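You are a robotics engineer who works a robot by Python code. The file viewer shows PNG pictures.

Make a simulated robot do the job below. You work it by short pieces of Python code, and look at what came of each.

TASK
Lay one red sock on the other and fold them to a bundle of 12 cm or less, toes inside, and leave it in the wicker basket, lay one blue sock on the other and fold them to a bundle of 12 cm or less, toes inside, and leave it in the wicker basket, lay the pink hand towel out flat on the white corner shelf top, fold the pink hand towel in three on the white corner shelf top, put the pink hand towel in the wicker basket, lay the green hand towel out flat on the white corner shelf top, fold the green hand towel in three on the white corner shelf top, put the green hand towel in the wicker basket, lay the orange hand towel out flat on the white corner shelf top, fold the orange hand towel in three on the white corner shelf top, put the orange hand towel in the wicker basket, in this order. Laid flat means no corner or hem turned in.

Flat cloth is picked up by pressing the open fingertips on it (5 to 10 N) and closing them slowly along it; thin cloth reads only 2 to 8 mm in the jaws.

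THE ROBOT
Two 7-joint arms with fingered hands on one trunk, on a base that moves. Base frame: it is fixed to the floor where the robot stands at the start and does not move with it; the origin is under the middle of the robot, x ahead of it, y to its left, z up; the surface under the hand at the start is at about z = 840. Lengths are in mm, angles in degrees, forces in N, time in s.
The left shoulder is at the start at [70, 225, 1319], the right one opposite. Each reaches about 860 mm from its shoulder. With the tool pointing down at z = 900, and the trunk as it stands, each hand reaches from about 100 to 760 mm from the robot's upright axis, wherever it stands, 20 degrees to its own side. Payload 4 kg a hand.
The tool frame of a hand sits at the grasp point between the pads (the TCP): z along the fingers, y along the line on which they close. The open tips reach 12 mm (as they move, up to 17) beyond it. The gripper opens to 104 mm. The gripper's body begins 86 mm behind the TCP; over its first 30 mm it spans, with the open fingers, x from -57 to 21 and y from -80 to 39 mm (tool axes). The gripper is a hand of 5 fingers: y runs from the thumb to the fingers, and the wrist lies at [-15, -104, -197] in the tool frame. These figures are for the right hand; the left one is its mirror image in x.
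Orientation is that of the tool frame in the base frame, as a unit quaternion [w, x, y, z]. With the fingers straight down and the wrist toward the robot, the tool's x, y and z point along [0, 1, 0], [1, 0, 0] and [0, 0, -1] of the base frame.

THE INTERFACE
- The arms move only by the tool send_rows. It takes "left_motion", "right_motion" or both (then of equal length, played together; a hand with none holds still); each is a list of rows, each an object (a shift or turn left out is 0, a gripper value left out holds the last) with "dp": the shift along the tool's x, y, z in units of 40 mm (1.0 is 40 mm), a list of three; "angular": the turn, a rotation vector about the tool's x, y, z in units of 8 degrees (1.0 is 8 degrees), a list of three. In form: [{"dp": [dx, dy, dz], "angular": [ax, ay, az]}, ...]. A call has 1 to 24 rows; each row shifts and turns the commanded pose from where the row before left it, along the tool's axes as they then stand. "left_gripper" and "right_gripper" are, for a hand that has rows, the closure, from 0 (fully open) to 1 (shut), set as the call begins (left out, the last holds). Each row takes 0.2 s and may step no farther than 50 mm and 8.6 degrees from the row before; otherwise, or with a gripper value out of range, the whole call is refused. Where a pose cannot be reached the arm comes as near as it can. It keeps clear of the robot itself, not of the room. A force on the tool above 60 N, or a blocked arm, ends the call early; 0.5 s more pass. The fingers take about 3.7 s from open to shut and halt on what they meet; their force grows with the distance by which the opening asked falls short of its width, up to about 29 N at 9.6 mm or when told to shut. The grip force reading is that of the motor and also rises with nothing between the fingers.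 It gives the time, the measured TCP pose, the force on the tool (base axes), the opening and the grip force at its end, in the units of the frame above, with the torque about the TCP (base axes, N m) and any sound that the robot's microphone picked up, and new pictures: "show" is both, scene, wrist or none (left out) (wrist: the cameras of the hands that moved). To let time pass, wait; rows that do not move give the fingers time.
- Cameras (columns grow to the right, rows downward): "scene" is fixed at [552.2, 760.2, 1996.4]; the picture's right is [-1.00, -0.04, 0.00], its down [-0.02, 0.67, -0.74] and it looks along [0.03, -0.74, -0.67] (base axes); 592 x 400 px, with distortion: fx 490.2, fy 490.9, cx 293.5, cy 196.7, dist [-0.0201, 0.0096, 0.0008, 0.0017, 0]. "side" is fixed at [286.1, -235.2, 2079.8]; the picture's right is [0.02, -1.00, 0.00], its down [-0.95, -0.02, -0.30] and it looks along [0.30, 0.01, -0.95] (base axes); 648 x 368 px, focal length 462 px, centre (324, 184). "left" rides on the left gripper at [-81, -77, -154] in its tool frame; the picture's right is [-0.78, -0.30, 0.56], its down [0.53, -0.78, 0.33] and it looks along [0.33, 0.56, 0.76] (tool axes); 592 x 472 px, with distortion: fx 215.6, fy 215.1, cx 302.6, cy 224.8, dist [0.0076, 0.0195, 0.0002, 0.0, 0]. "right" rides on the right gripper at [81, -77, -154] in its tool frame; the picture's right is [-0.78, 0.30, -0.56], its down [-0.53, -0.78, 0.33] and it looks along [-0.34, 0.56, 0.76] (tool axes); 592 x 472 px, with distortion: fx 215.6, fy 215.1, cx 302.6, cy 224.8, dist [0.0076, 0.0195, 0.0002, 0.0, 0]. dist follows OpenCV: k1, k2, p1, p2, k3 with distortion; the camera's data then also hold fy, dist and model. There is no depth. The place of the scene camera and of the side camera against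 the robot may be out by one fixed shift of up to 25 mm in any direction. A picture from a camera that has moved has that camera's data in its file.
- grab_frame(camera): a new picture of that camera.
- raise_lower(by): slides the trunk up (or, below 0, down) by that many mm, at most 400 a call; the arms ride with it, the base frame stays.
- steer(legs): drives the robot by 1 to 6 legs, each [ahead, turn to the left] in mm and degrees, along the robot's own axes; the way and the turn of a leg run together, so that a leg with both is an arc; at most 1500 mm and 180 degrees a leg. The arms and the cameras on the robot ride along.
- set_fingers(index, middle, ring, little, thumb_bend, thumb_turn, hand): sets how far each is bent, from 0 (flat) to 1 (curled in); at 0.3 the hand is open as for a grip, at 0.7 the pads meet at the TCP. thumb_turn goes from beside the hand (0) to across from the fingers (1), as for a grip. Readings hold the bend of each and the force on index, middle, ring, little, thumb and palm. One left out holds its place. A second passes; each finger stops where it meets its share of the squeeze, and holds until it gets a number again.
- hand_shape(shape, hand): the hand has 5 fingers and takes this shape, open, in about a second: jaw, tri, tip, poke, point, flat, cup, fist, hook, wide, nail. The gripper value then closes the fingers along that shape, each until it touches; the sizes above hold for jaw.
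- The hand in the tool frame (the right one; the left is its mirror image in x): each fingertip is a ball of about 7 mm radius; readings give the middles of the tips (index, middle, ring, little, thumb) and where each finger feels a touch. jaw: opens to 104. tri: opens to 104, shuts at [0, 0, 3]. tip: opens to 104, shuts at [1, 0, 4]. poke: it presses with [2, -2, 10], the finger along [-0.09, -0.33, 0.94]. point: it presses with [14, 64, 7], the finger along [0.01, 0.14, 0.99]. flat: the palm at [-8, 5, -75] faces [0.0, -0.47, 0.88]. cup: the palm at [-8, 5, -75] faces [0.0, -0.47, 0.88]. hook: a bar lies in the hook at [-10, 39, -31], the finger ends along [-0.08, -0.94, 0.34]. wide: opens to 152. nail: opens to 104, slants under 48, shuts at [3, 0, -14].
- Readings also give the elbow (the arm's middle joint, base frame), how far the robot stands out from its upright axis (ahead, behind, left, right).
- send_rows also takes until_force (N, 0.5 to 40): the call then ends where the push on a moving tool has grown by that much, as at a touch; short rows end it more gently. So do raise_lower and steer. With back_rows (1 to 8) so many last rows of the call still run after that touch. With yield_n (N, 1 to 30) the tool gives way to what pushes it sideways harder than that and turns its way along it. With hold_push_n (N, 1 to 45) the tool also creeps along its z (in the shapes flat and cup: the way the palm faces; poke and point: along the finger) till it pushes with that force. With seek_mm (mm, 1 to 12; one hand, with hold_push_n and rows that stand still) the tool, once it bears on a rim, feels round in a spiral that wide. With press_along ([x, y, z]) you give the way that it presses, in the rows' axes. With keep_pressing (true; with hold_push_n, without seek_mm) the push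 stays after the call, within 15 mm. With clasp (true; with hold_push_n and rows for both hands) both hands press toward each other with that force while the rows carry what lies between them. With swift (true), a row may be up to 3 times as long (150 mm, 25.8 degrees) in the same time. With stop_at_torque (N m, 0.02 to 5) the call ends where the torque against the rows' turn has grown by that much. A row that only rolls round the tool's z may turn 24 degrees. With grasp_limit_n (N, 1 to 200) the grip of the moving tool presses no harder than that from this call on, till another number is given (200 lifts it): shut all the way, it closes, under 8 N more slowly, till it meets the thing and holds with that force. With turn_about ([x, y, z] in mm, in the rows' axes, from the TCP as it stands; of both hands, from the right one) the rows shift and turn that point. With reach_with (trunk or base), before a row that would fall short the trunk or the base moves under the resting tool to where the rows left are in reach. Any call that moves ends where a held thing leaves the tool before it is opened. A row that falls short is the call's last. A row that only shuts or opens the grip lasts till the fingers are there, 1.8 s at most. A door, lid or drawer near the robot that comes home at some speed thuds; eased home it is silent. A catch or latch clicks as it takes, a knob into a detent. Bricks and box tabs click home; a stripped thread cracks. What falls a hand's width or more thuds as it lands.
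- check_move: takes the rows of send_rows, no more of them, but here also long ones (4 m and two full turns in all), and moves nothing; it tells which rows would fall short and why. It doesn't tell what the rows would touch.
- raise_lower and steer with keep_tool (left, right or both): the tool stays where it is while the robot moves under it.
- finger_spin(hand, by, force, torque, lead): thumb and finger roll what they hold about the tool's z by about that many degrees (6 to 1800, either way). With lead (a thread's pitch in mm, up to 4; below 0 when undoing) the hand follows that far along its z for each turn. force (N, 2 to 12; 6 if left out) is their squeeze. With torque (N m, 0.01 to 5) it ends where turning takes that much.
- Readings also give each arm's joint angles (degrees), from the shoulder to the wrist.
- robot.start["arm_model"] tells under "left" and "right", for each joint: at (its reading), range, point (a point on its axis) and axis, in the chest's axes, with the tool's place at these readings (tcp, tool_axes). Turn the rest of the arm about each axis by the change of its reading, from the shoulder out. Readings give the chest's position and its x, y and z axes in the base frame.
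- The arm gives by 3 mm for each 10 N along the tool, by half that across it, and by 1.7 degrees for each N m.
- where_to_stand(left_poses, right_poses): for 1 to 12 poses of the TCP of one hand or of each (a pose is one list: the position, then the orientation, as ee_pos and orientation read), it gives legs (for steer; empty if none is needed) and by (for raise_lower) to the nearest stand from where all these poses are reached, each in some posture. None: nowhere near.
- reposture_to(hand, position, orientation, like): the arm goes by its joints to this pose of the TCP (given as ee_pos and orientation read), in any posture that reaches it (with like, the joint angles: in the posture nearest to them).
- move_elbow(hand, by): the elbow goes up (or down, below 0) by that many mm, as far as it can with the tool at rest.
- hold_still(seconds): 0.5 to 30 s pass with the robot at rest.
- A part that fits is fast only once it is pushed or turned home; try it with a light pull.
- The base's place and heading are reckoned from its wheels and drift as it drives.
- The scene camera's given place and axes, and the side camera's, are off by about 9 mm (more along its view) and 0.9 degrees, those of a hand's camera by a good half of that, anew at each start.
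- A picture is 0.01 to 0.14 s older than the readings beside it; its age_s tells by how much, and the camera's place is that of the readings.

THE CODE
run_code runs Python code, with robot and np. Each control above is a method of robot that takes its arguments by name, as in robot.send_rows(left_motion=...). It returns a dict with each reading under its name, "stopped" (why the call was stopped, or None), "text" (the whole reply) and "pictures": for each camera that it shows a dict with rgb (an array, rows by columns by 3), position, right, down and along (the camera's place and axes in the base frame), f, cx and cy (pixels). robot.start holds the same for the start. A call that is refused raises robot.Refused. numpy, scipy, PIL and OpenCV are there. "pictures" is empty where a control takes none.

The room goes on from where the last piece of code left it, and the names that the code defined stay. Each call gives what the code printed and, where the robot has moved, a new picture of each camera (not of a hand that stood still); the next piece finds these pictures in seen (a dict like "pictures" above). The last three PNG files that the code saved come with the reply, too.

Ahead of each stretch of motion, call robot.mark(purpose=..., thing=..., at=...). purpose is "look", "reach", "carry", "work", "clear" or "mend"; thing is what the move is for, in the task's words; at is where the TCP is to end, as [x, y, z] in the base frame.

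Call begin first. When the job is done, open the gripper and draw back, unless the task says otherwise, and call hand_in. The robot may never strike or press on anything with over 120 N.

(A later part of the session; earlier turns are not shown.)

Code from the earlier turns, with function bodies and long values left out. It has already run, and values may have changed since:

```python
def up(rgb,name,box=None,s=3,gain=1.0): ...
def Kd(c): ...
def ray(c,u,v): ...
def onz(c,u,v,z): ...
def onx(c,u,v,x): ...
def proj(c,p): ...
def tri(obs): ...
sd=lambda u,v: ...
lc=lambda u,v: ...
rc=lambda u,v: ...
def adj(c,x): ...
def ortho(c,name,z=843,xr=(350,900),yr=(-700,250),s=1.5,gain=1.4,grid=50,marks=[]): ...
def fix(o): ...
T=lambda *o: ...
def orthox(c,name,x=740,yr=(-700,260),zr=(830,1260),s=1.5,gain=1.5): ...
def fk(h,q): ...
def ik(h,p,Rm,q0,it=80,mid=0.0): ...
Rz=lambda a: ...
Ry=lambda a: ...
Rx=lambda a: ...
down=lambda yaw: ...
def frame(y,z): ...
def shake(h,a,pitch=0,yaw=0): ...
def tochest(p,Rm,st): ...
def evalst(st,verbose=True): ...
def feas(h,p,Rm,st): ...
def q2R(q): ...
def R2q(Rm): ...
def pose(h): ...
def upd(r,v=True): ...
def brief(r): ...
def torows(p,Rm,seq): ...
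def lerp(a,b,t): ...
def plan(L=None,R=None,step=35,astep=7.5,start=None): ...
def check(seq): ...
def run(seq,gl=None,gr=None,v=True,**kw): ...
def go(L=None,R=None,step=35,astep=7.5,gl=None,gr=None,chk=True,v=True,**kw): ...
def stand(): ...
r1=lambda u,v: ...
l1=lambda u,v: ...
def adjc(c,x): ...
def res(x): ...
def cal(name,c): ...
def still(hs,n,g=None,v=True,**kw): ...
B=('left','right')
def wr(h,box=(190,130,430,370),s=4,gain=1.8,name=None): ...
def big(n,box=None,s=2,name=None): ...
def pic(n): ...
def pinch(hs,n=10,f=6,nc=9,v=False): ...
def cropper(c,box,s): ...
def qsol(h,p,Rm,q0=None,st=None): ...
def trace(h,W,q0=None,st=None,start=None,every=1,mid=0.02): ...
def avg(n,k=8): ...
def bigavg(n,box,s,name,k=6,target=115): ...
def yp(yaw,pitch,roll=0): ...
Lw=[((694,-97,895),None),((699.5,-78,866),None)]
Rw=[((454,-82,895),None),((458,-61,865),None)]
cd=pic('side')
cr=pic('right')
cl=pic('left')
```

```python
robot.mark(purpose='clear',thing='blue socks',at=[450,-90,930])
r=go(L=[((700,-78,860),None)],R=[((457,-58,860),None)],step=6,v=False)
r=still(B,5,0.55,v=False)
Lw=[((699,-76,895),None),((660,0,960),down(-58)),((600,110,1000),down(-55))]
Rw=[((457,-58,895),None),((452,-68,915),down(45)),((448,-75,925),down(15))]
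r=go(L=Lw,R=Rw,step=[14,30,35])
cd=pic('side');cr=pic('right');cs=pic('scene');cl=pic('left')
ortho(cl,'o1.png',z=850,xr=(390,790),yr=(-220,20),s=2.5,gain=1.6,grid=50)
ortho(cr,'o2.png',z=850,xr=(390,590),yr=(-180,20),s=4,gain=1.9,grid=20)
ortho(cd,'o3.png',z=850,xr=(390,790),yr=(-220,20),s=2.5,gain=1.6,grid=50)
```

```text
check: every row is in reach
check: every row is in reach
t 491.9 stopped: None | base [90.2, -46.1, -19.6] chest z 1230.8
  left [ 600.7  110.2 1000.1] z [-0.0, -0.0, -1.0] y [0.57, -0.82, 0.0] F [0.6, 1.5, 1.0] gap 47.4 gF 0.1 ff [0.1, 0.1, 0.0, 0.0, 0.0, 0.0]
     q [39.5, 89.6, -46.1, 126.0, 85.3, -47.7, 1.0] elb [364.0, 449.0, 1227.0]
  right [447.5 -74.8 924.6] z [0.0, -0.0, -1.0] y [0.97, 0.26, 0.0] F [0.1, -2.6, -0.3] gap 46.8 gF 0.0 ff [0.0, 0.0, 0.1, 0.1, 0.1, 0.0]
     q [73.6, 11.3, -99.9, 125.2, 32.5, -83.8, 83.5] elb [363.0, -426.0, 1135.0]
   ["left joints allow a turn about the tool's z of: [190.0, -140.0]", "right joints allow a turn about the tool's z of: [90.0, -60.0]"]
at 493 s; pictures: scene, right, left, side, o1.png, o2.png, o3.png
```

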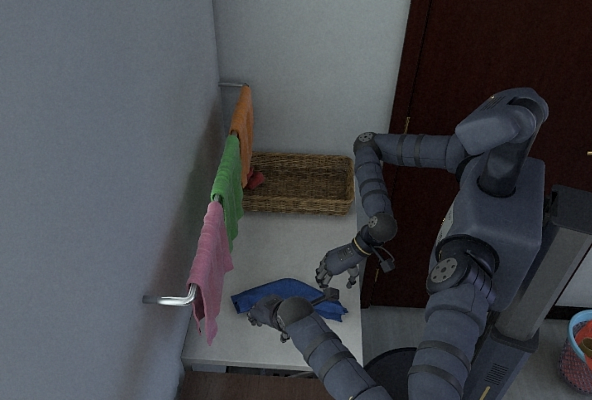

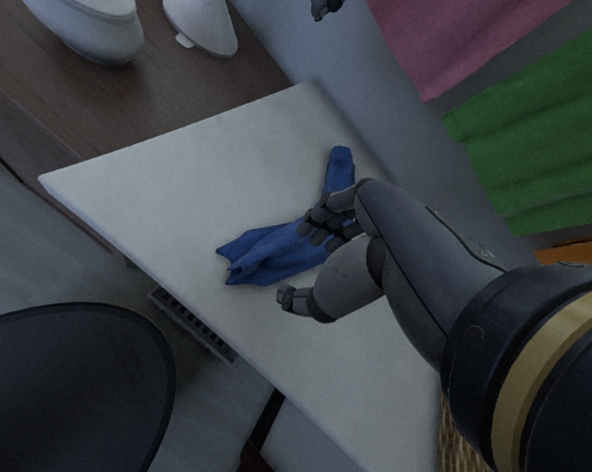

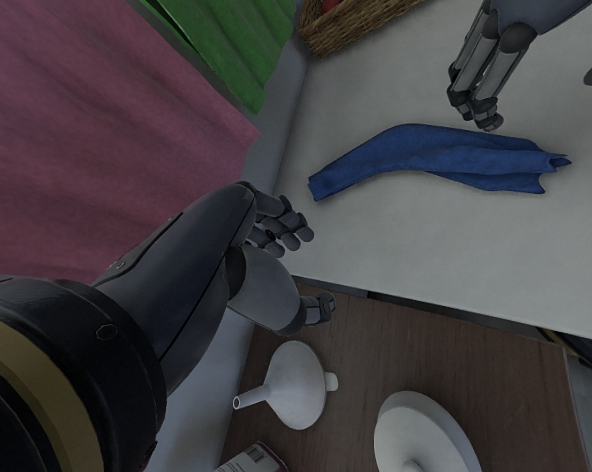

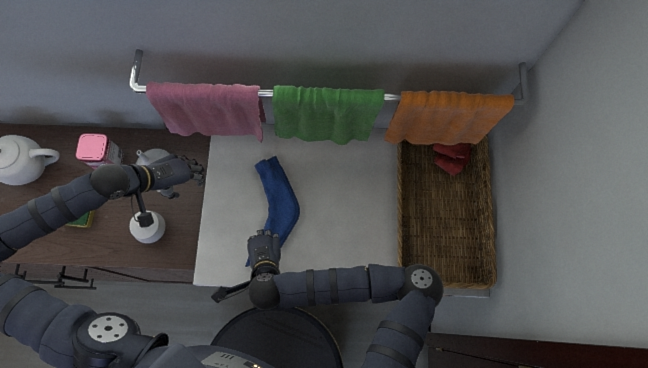

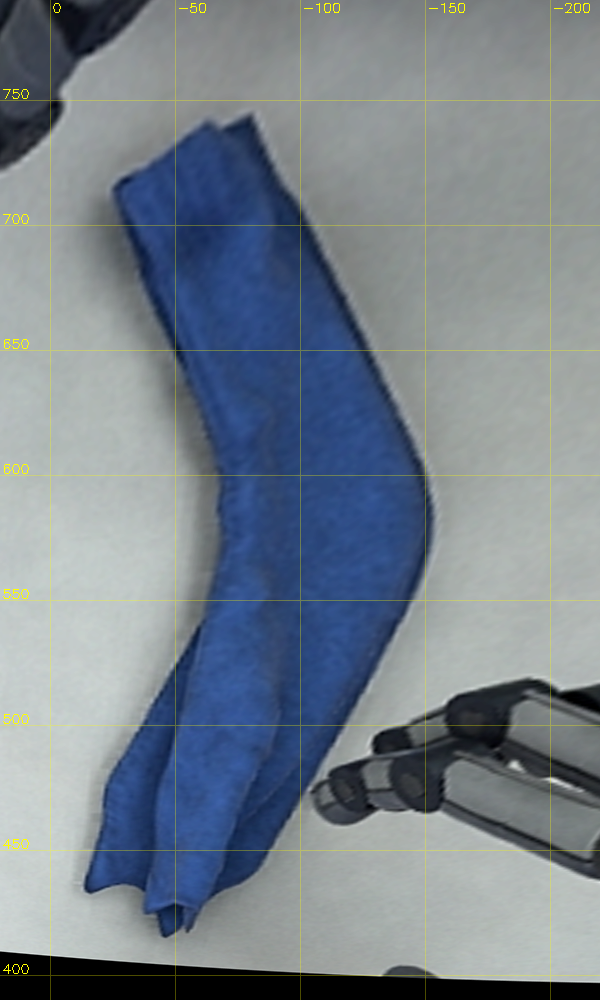

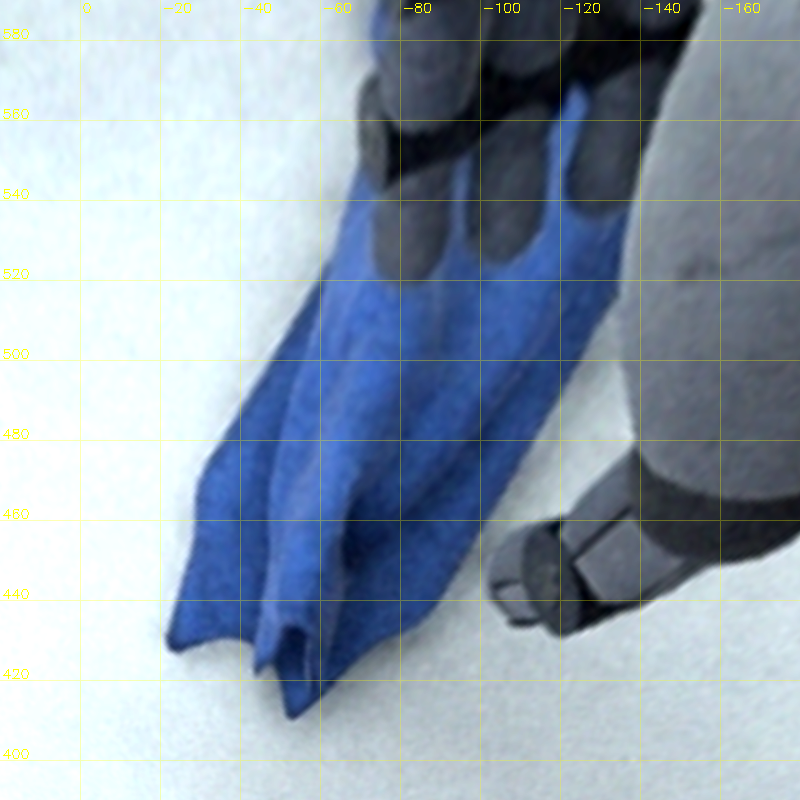

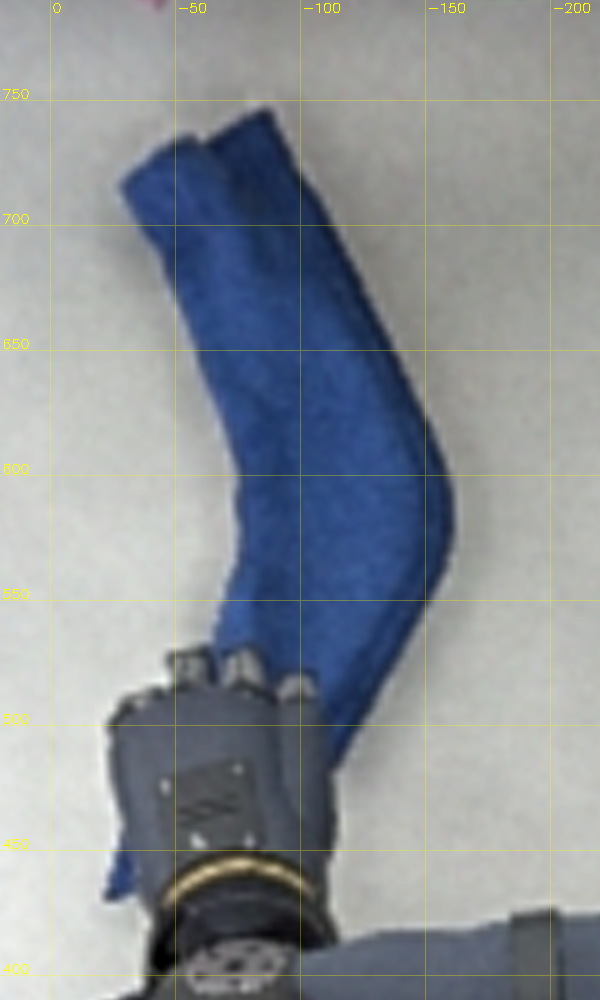

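```python
for yw in (-12,-20):
    W=[((443,-54,895),yp(yw,0)),((443,-54,856),yp(yw,0)),((448,-56,885),yp(yw,8)),((478,-70,918),yp(yw-2,22)),((520,-91,915),yp(yw-4,38)),((555,-108,882),yp(yw-6,50)),((575,-118,905),yp(yw-6,48))]
    trace('right',W);check(plan(R=W,step=30))
```

```text
[443 -54 895] [  58    0  -96  116   22 -108   99] err 0 elb [ 350 -355 1054] wr [ 338  -47 1092] cam [ 385   41 1049]
[443 -54 856] [  46    2  -93  112   10 -105   90] err 0 elb [ 309 -352 1002] wr [ 338  -47 1053] cam [ 385   41 1010]
[448 -56 885] [  46    1  -83  112   18 -109   83] err 0 elb [ 310 -345 1002] wr [ 371  -55 1095] cam [ 411   35 1048]
[478 -70 918] [  62    2  -81  102   48 -103   86] err 0 elb [ 360 -369 1078] wr [ 452  -79 1140] cam [ 484   12 1090]
[520 -91 915] [ 73   1 -86  82  74 -91  76] err 0 elb [ 383 -376 1135] wr [ 554 -116 1134] cam [ 575  -23 1084]
[ 555 -108  882] [ 71  -5 -86  56  82 -91  59] err 0 elb [ 388 -340 1125] wr [ 630 -148 1088] cam [ 645  -52 1040]
[ 575 -118  905] [ 73  -5 -84  54  81 -92  58] err 0 elb [ 393 -339 1139] wr [ 643 -156 1114] cam [ 660  -60 1065]
check: every row is in reach
[443 -54 895] [  57   -3  -95  113   22 -113  105] err 0 elb [ 351 -340 1051] wr [ 340  -33 1092] cam [ 398   48 1049]
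[443 -54 856] [  46   -1  -93  110   10 -110   97] err 0 elb [ 312 -338 1002] wr [ 340  -33 1053] cam [ 398   48 1010]
[448 -56 885] [  45   -1  -82  110   17 -113   89] err 0 elb [ 311 -334  999] wr [ 372  -44 1095] cam [ 424   39 1048]
[478 -70 918] [  61    1  -80  102   47 -106   93] err 0 elb [ 358 -364 1072] wr [ 451  -75 1140] cam [ 496   10 1090]
[520 -91 915] [ 72   2 -85  83  73 -92  84] err 0 elb [ 380 -381 1131] wr [ 550 -121 1134] cam [ 584  -31 1084]
[ 555 -108  882] [ 70  -2 -85  60  82 -90  68] err 0 elb [ 384 -353 1122] wr [ 624 -158 1088] cam [ 652  -65 1040]
[ 575 -118  905] [ 73  -3 -83  57  82 -91  66] err 0 elb [ 390 -352 1137] wr [ 637 -165 1114] cam [ 667  -73 1065]
check: every row is in reach
at 493 s; pictures: scene, side
```

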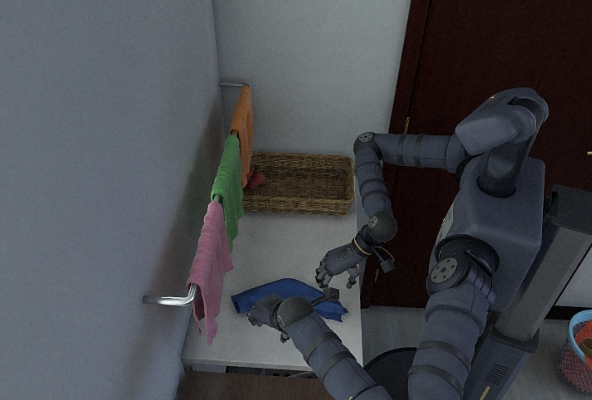

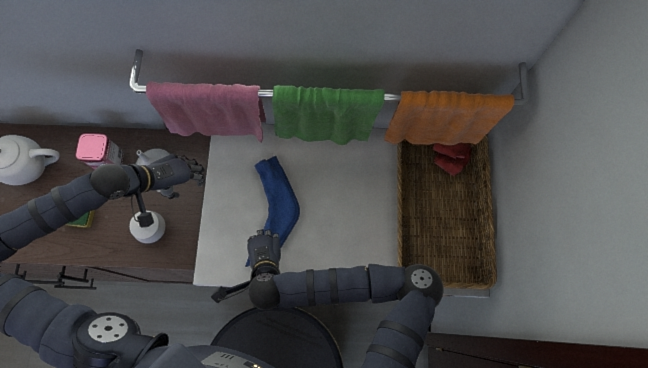

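```python
robot.mark(purpose='work',thing='blue socks',at=[555,-108,882])
yw=-15
r=go(R=[((443,-54,895),yp(yw,0)),((443,-53,868),yp(yw,0))],step=[20,10],gr=.69,v=False)
r=pinch(['right'],n=8,f=7,nc=9,v=True)
wr('right',(170,150,400,380),4,name='r0.png')
W=[((448,-56,885),yp(yw,8)),((478,-70,918),yp(yw-4,22)),((520,-91,915),yp(yw-9,38)),((556,-109,882),yp(yw-15,50))]
r=go(R=W,step=13,astep=6)
wr('right',(130,150,400,420),3.5);bigavg('left',(290,70,592,250),3.5,'left.png',target=105,k=2)
```

```text
check: every row is in reach
pressed [([443.2, -52.4, 854.5], [-0.9, -0.8, 5.7])]
t 500.5 stopped: None | base [90.2, -46.1, -19.6] chest z 1230.3
  left [ 599.6  110.8 1000.4] z [-0.0, -0.0, -1.0] y [0.57, -0.82, 0.0] F [0.0, 1.8, 1.2] gap 47.4 gF 0.0 ff [0.0, 0.0, 0.1, 0.0, 0.0, 0.0]
     q [39.5, 89.8, -46.1, 126.1, 85.5, -47.7, 1.0] elb [363.0, 450.0, 1227.0]
  right [442.8 -52.5 854.7] z [0.0, 0.0, -1.0] y [0.97, -0.26, 0.0] F [-1.9, -1.3, 5.5] gap 0.0 gF 28.6 ff [0.0, 0.0, 0.1, 0.0, 0.0, 0.0]
     q [61.0, -1.1, -104.4, 111.9, 23.4, -102.6, 108.8] elb [361.0, -350.0, 1066.0]
   ["right joints allow a turn about the tool's z of: [60.0, -100.0]"]
shut [([6.9, 7.5, 4.7], [-14.0, 3.7, 3.9], [-1.2, -5.0, 2.7])]
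check: every row is in reach
t 504.0 stopped: None | base [90.2, -46.1, -19.6] chest z 1231.1
  left [ 600.3  110.7 1000.1] z [-0.0, -0.0, -1.0] y [0.57, -0.82, -0.0] F [0.6, 1.0, 1.6] gap 47.4 gF 0.0 ff [0.1, 0.0, 0.0, 0.0, 0.1, 0.0]
     q [39.4, 89.8, -46.1, 126.1, 85.3, -47.6, 1.0] elb [363.0, 450.0, 1228.0]
  right [ 555.9 -108.7  878.6] z [-0.66, 0.38, -0.64] y [0.56, -0.32, -0.77] F [-2.9, -0.9, -2.1] gap 0.0 gF 29.1 ff [0.1, 0.0, 0.0, 0.1, 0.1, 0.0]
     q [64.2, -1.4, -75.2, 62.2, 72.6, -94.7, 71.0] elb [374.0, -352.0, 1092.0]
   ["right joints allow a turn about the tool's z of: [40.0, -100.0]"]
at 504 s; pictures: scene, right, side, r0.png, right.png, left.png
```

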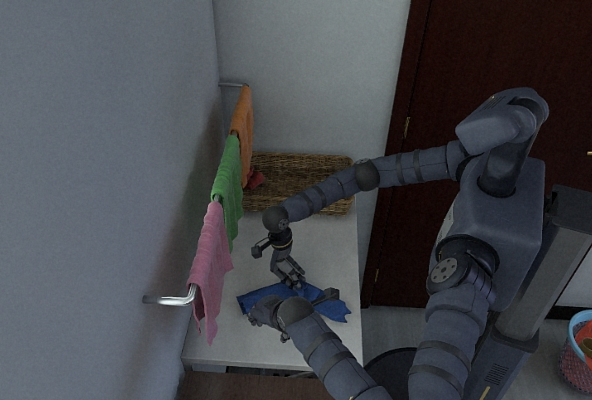

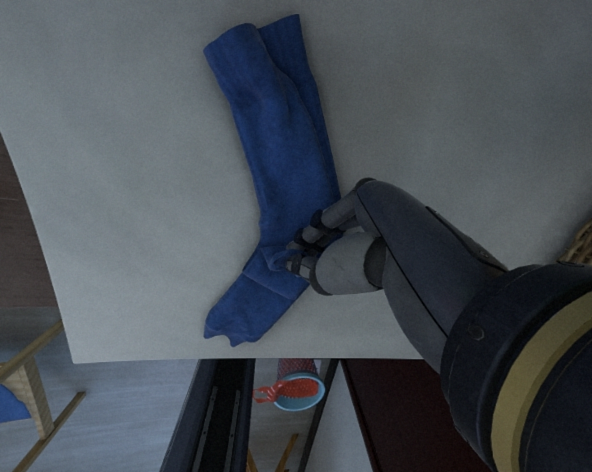

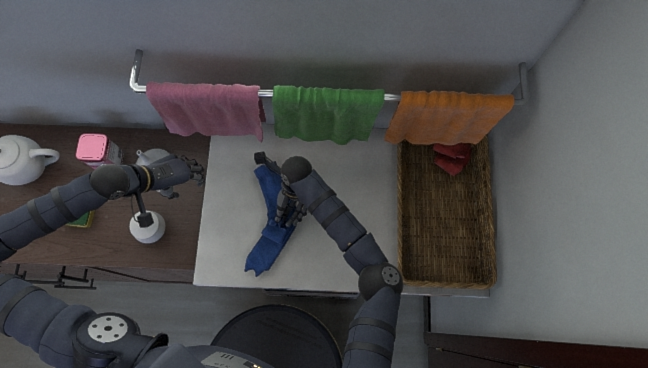

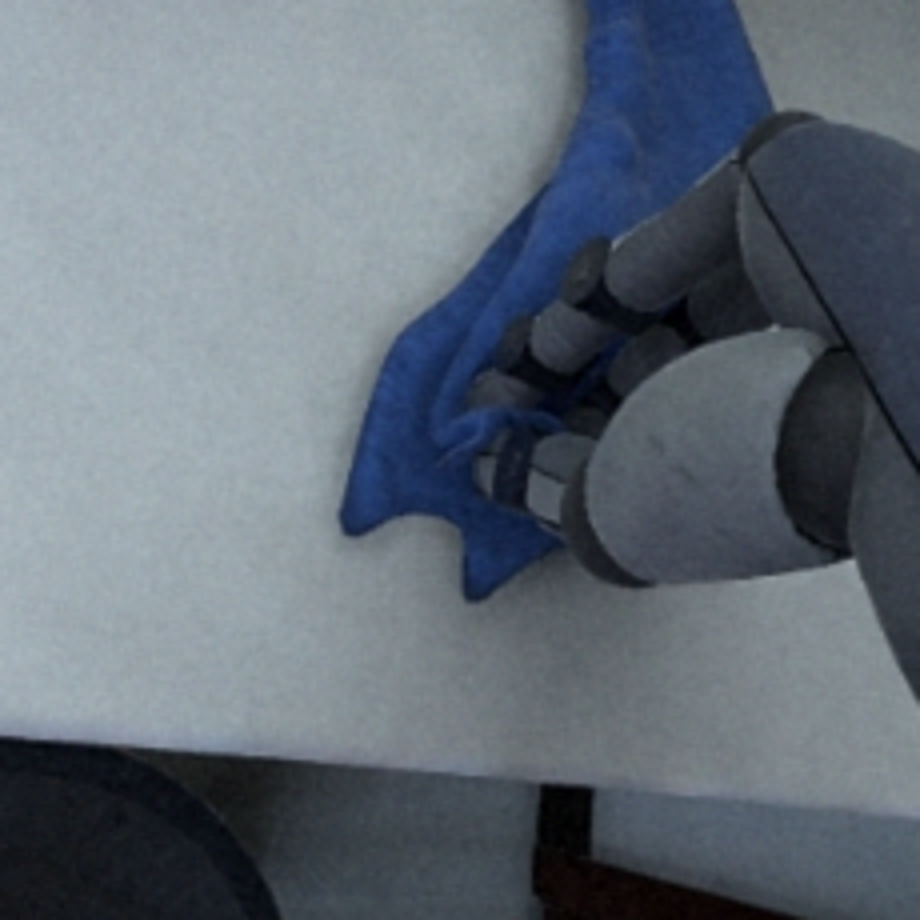

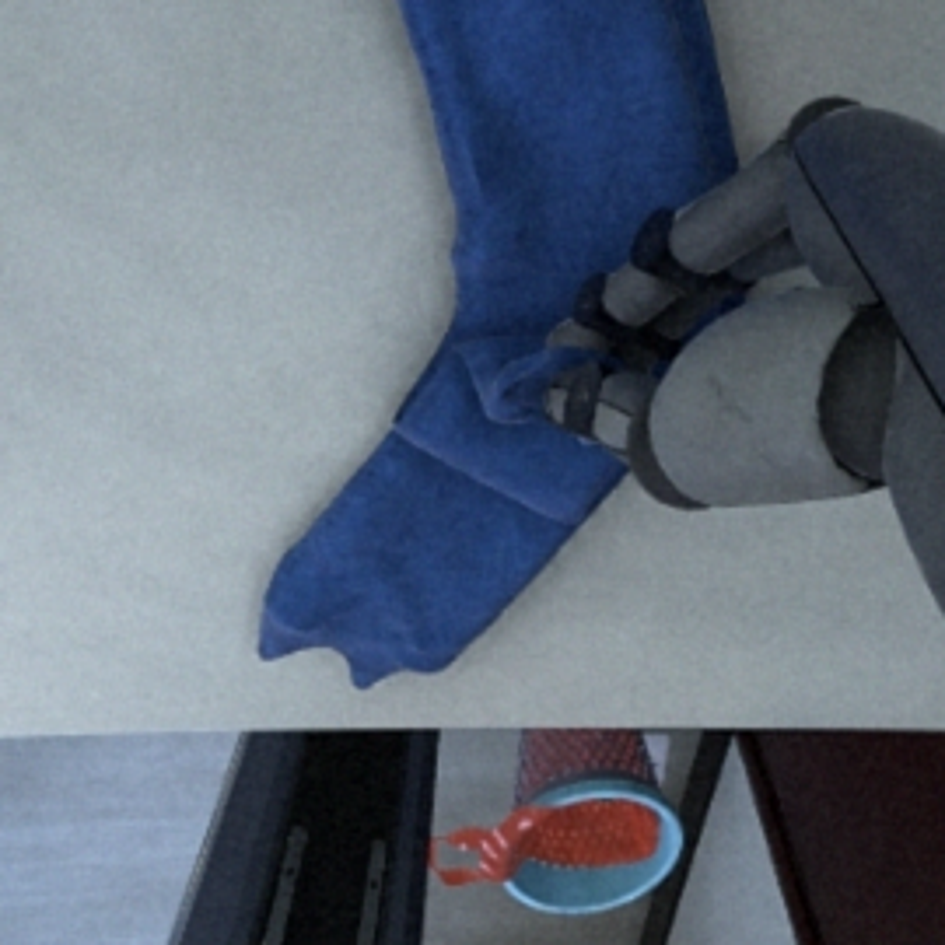

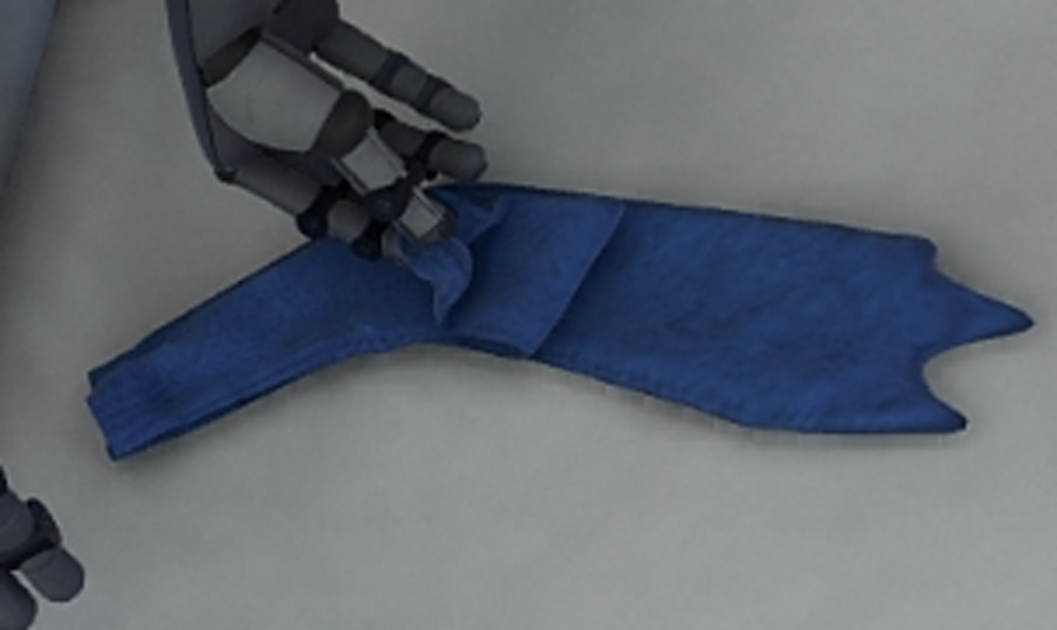

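```python
r=go(R=[((558,-110,872),yp(-30,52))],step=8,v=False)
r=still(['right'],4,0.66,v=False)
robot.mark(purpose='mend',thing='blue socks',at=[447,-52,856])
r=go(R=[((574,-118,895),yp(-30,50)),((560,-110,935),yp(-26,38)),((490,-75,935),yp(-18,12)),((447,-54,895),yp(yw,0))],step=[9,18,25,22],astep=7)
cd=pic('side');cr=pic('right');cs=pic('scene');cl=pic('left')
ortho(cl,'o1.png',z=850,xr=(390,790),yr=(-220,20),s=2.5,gain=1.6,grid=50)
ortho(cr,'o2.png',z=846,xr=(390,590),yr=(-180,20),s=4,gain=1.9,grid=20)
bigavg('left',(290,70,592,250),3.5,'left.png',target=105,k=2)
```

```text
check: every row is in reach
check: every row is in reach
t 510.9 stopped: None | base [90.2, -46.1, -19.6] chest z 1230.7
  left [ 599.9  110.9 1000.3] z [-0.0, -0.0, -1.0] y [0.57, -0.82, 0.0] F [0.9, 0.0, 0.2] gap 47.4 gF 0.2 ff [0.0, 0.0, 0.0, 0.0, 0.0, 0.1]
     q [39.4, 89.8, -46.1, 126.1, 85.4, -47.6, 1.0] elb [363.0, 450.0, 1228.0]
  right [447.3 -54.7 894.1] z [-0.0, -0.0, -1.0] y [0.97, -0.26, -0.0] F [-1.9, -1.0, -0.4] gap 35.9 gF 0.0 ff [0.0, 0.0, 0.0, 0.1, 0.0, 0.0]
     q [70.8, -2.7, -104.4, 115.1, 33.5, -102.5, 113.4] elb [386.0, -349.0, 1118.0]
   ["right joints allow a turn about the tool's z of: [60.0, -140.0]"]
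at 511 s; pictures: scene, right, side, o1.png, o2.png, left.png
```

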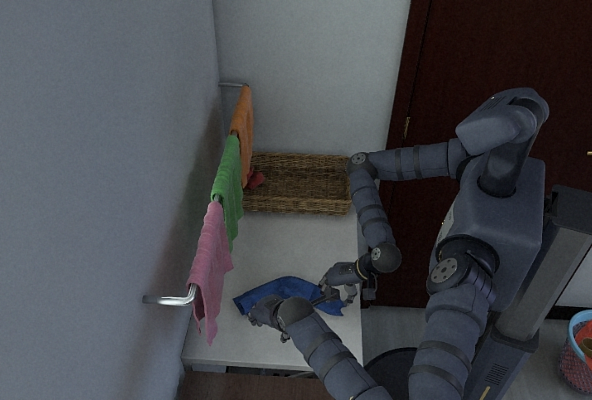

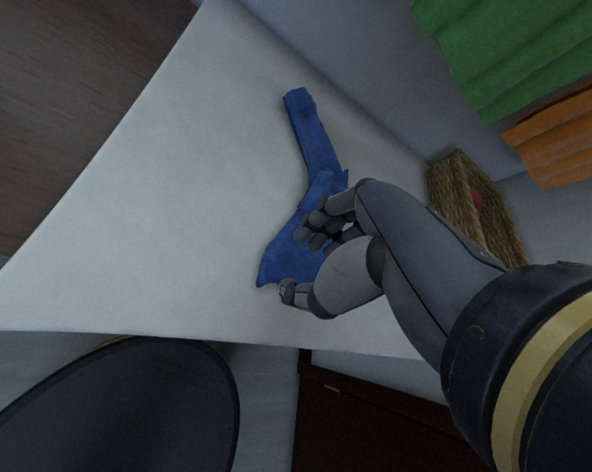

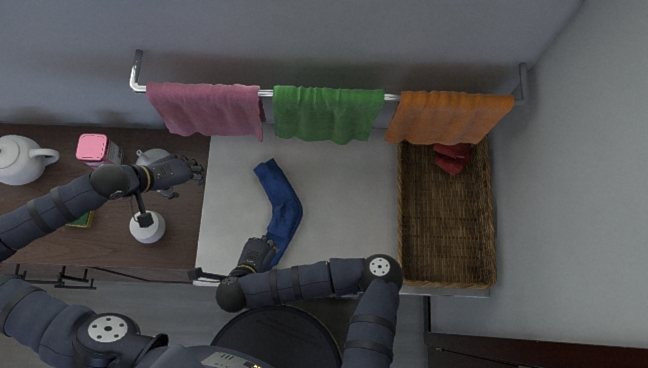

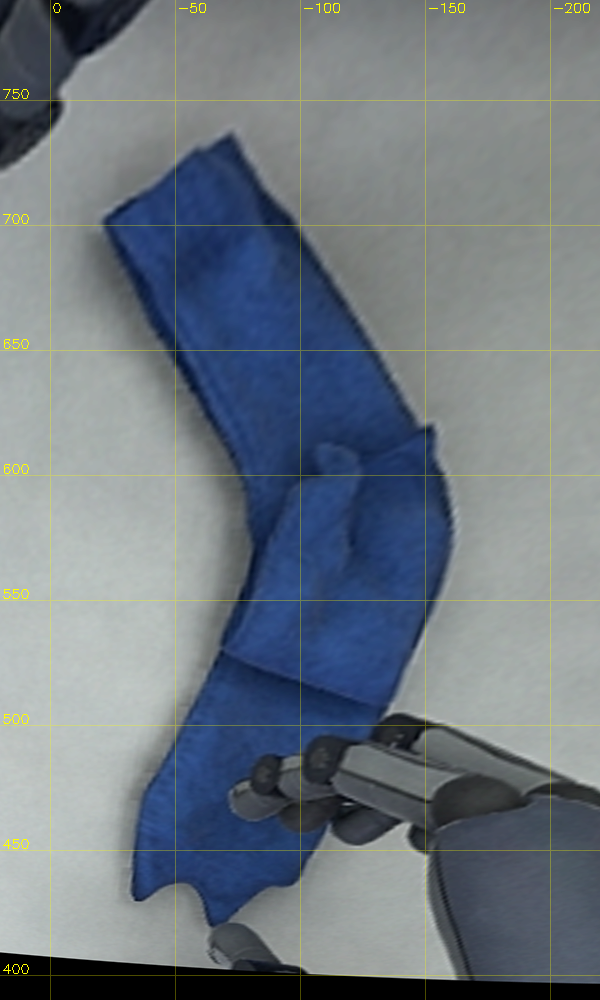

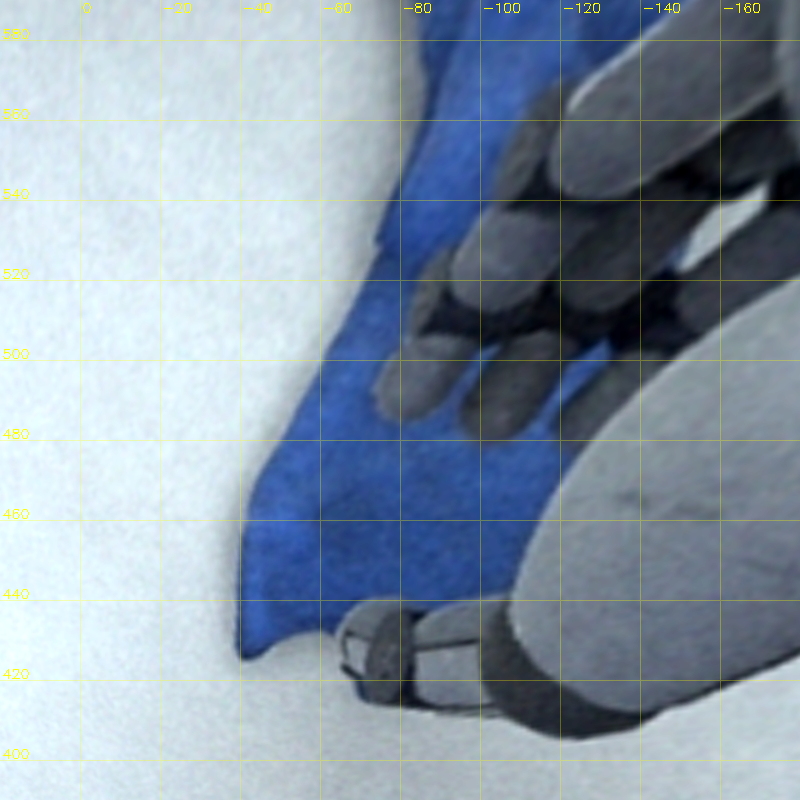

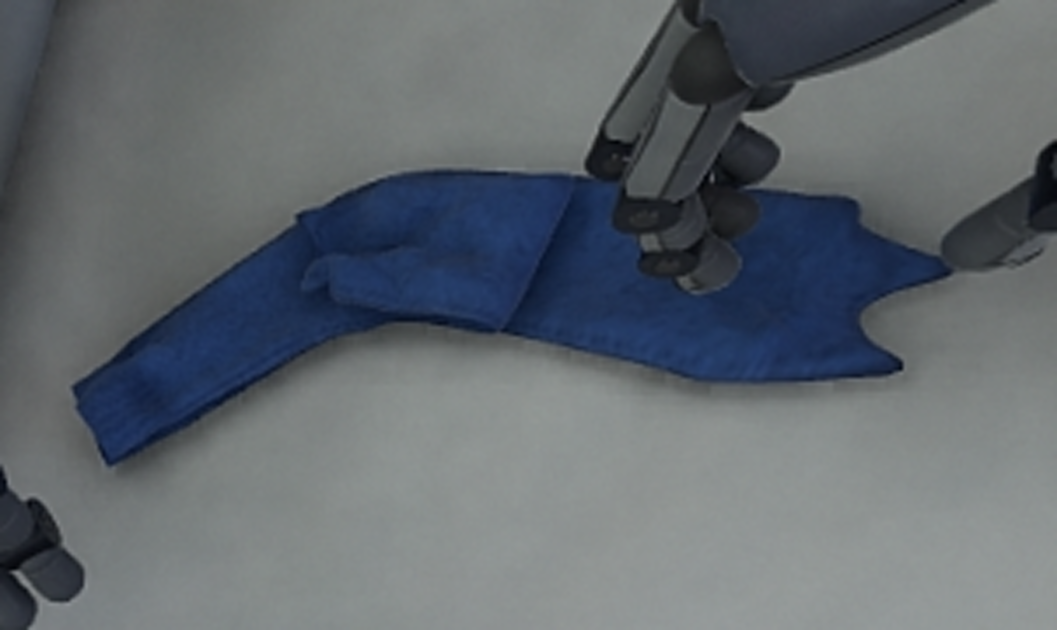

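```python
robot.mark(purpose='mend',thing='blue socks',at=[536,-111,882])
r=go(R=[((456,-66,868),yp(-18,0))],step=[10],gr=.70,v=False)
r=pinch(['right'],n=8,f=7,nc=9,v=False)
wr('right',(170,150,400,380),4,name='r0.png')
W=[((460,-68,882),yp(-18,8)),((482,-80,910),yp(-20,22)),((513,-98,908),yp(-25,38)),((537,-111,882),yp(-30,50))]
r=go(R=W,step=13,astep=6)
wr('right',(130,150,400,420),3.5);bigavg('left',(290,70,592,250),3.5,'left.png',target=105,k=2)
```

```text
check: every row is in reach
pressed [([457.3, -66.0, 852.5], [-2.5, -2.7, 8.9])]
shut [([5.5, 7.8, 4.0], [-10.7, 3.4, 4.4], [0.0, -6.1, 2.6])]
check: every row is in reach
t 520.7 stopped: None | base [90.2, -46.1, -19.6] chest z 1230.0
  left [ 599.8  110.7 1000.4] z [-0.0, -0.0, -1.0] y [0.57, -0.82, -0.0] F [2.3, 0.3, 0.6] gap 47.4 gF 0.1 ff [0.0, 0.0, 0.0, 0.0, 0.1, 0.1]
     q [39.5, 89.8, -46.0, 126.1, 85.5, -47.8, 1.0] elb [363.0, 450.0, 1227.0]
  right [ 536.2 -111.5  877.8] z [-0.67, 0.39, -0.64] y [0.55, -0.32, -0.77] F [-2.7, -1.1, -1.7] gap 0.0 gF 28.9 ff [0.0, 0.0, 0.0, 0.0, 0.1, 0.0]
     q [64.7, 2.1, -78.3, 68.8, 75.6, -93.7, 75.1] elb [369.0, -372.0, 1093.0]
   ["right joints allow a turn about the tool's z of: [50.0, -120.0]"]
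at 521 s; pictures: scene, right, side, r0.png, right.png, left.png
```

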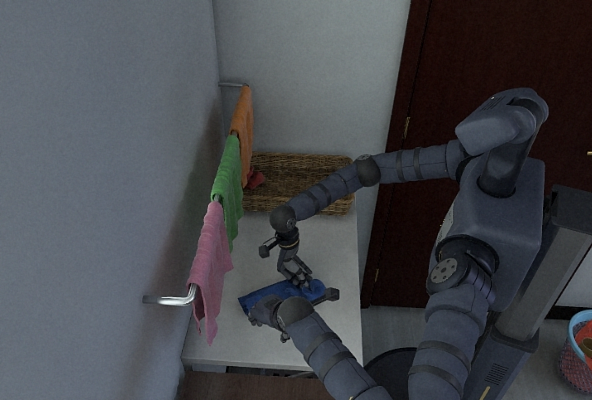

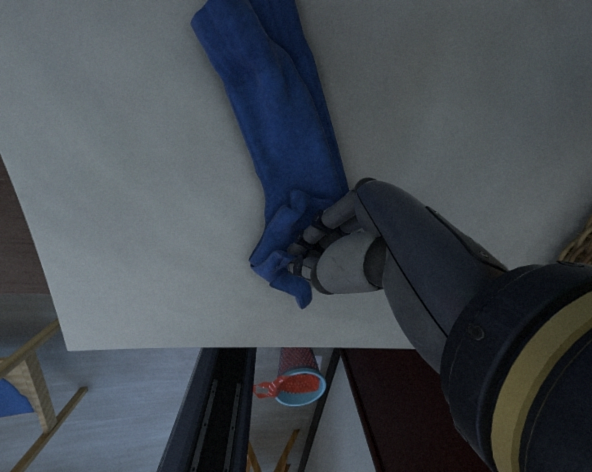

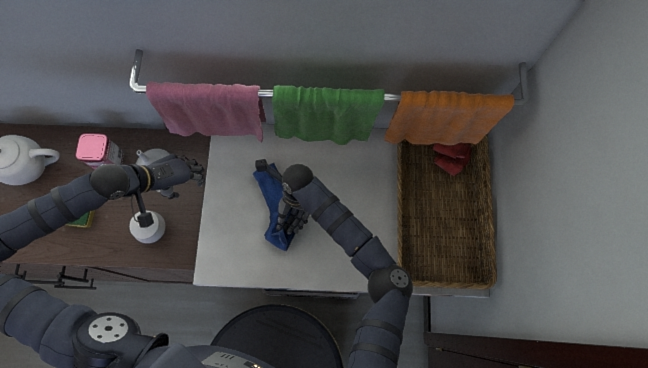

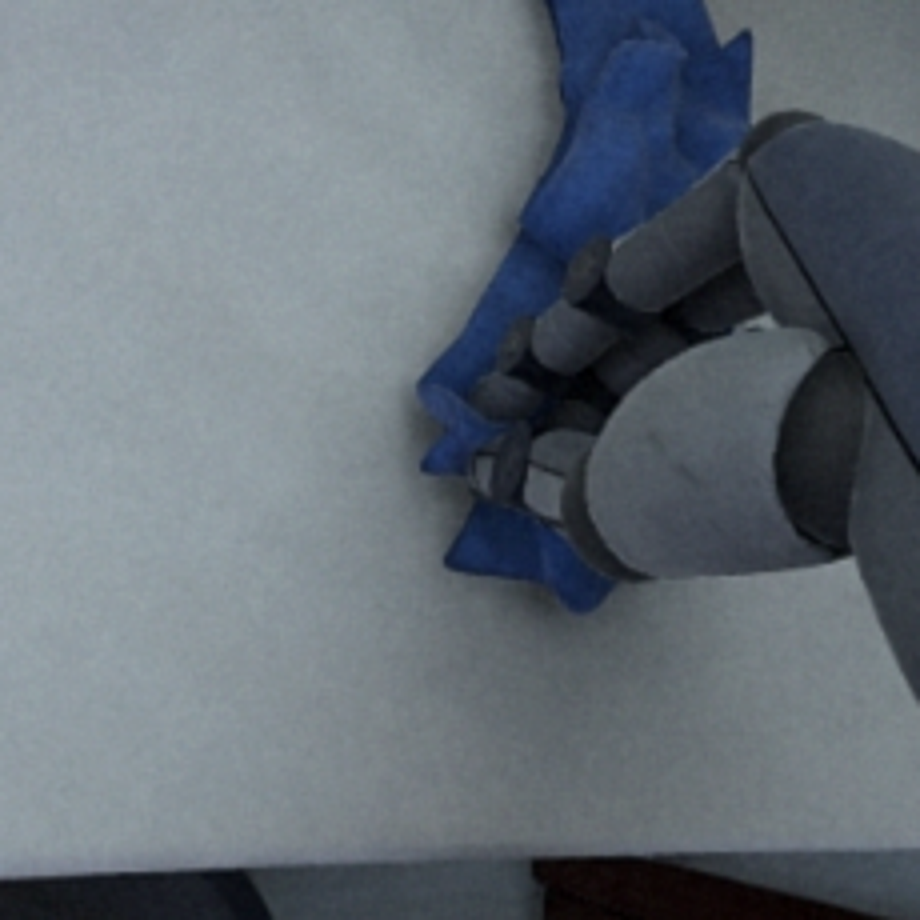

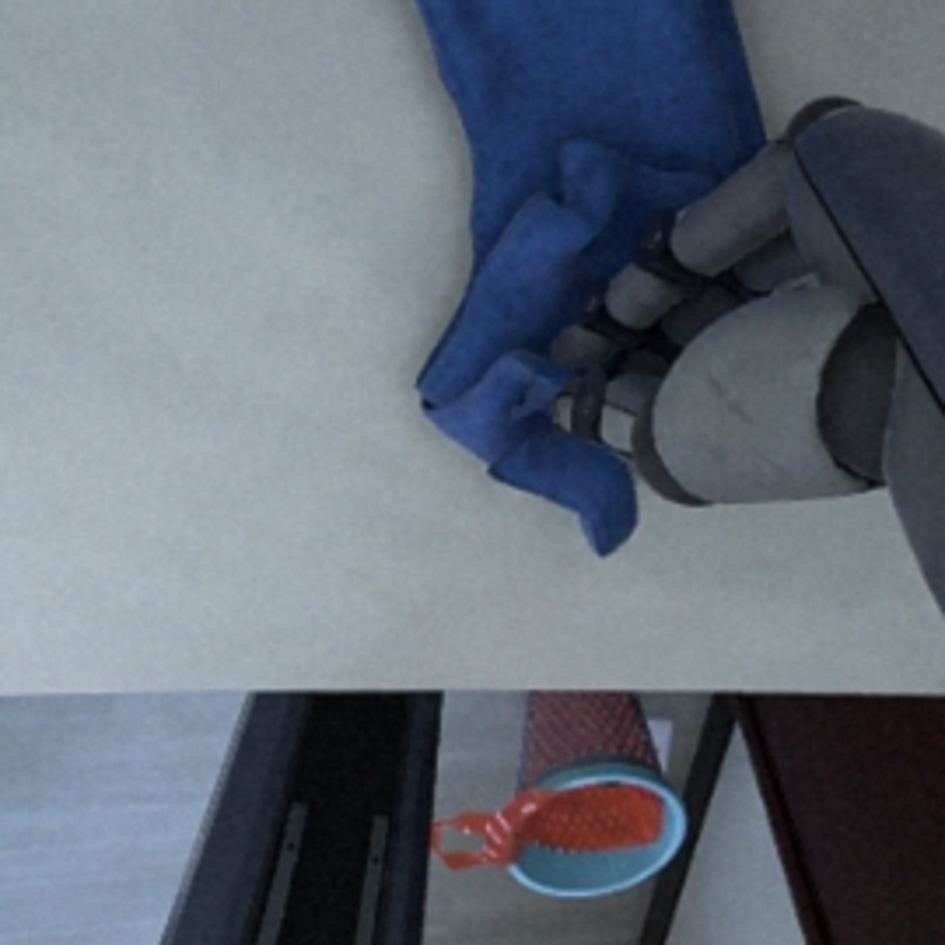

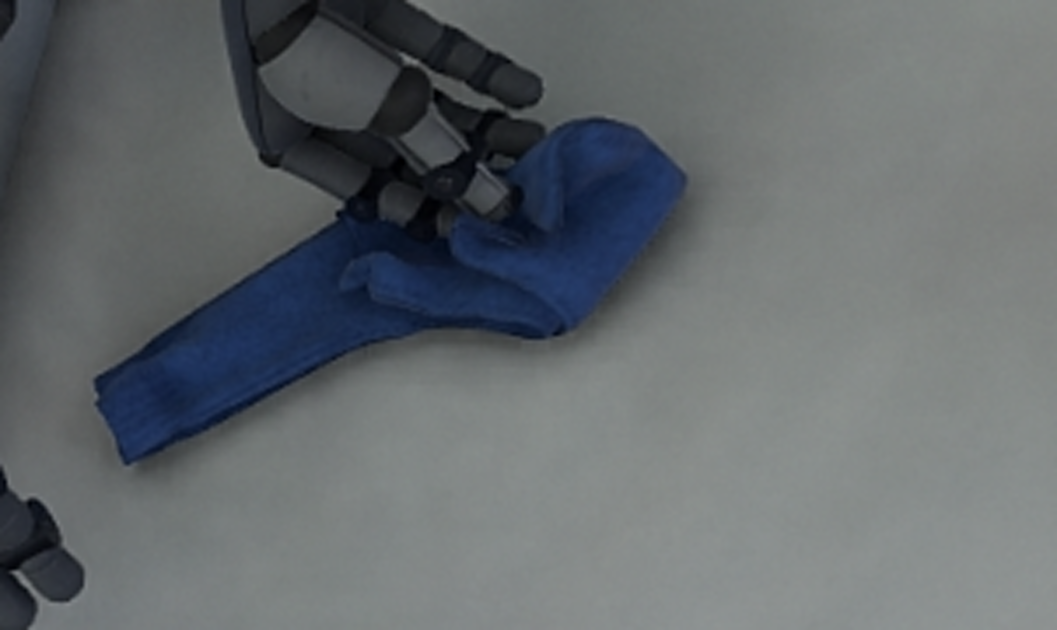

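```python
r=go(R=[((556,-119,877),yp(-30,52))],step=8,v=False)
robot.mark(purpose='clear',thing='blue socks',at=[640,-160,960])
r=still(['right'],4,0.66,v=False)
r=go(R=[((572,-127,898),yp(-30,50)),((585,-140,940),yp(-20,35)),((630,-175,965),yp(20,0))],step=[9,18,25],astep=7)
cd=pic('side');cr=pic('right');cs=pic('scene');cl=pic('left')
ortho(cl,'o1.png',z=853,xr=(470,770),yr=(-200,10),s=3.5,gain=1.6,grid=20)
ortho(cr,'o2.png',z=853,xr=(470,770),yr=(-200,10),s=3.5,gain=1.9,grid=20)
bigavg('left',(290,70,592,250),3.5,'left.png',target=105,k=2)
```

```text
check: every row is in reach
check: every row is in reach
t 527.1 stopped: None | base [90.2, -46.1, -19.6] chest z 1230.9
  left [ 599.8  110.6 1000.4] z [-0.0, -0.0, -1.0] y [0.57, -0.82, -0.0] F [0.6, -0.2, 0.5] gap 47.4 gF 0.1 ff [0.1, 0.0, 0.1, 0.0, 0.0, 0.0]
     q [39.4, 89.8, -46.1, 126.1, 85.4, -47.6, 1.0] elb [363.0, 450.0, 1228.0]
  right [ 629.5 -175.6  964.2] z [0.0, 0.0, -1.0] y [0.94, 0.34, 0.0] F [-2.4, -1.7, -2.9] gap 36.6 gF 0.1 ff [0.0, 0.0, 0.1, 0.0, 0.0, 0.0]
     q [74.1, 19.4, -82.2, 95.1, 52.8, -63.8, 39.5] elb [342.0, -467.0, 1147.0]
   ["right joints allow a turn about the tool's z of: [130.0, -110.0]"]
at 527 s; pictures: scene, right, side, o1.png, o2.png, left.png
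```

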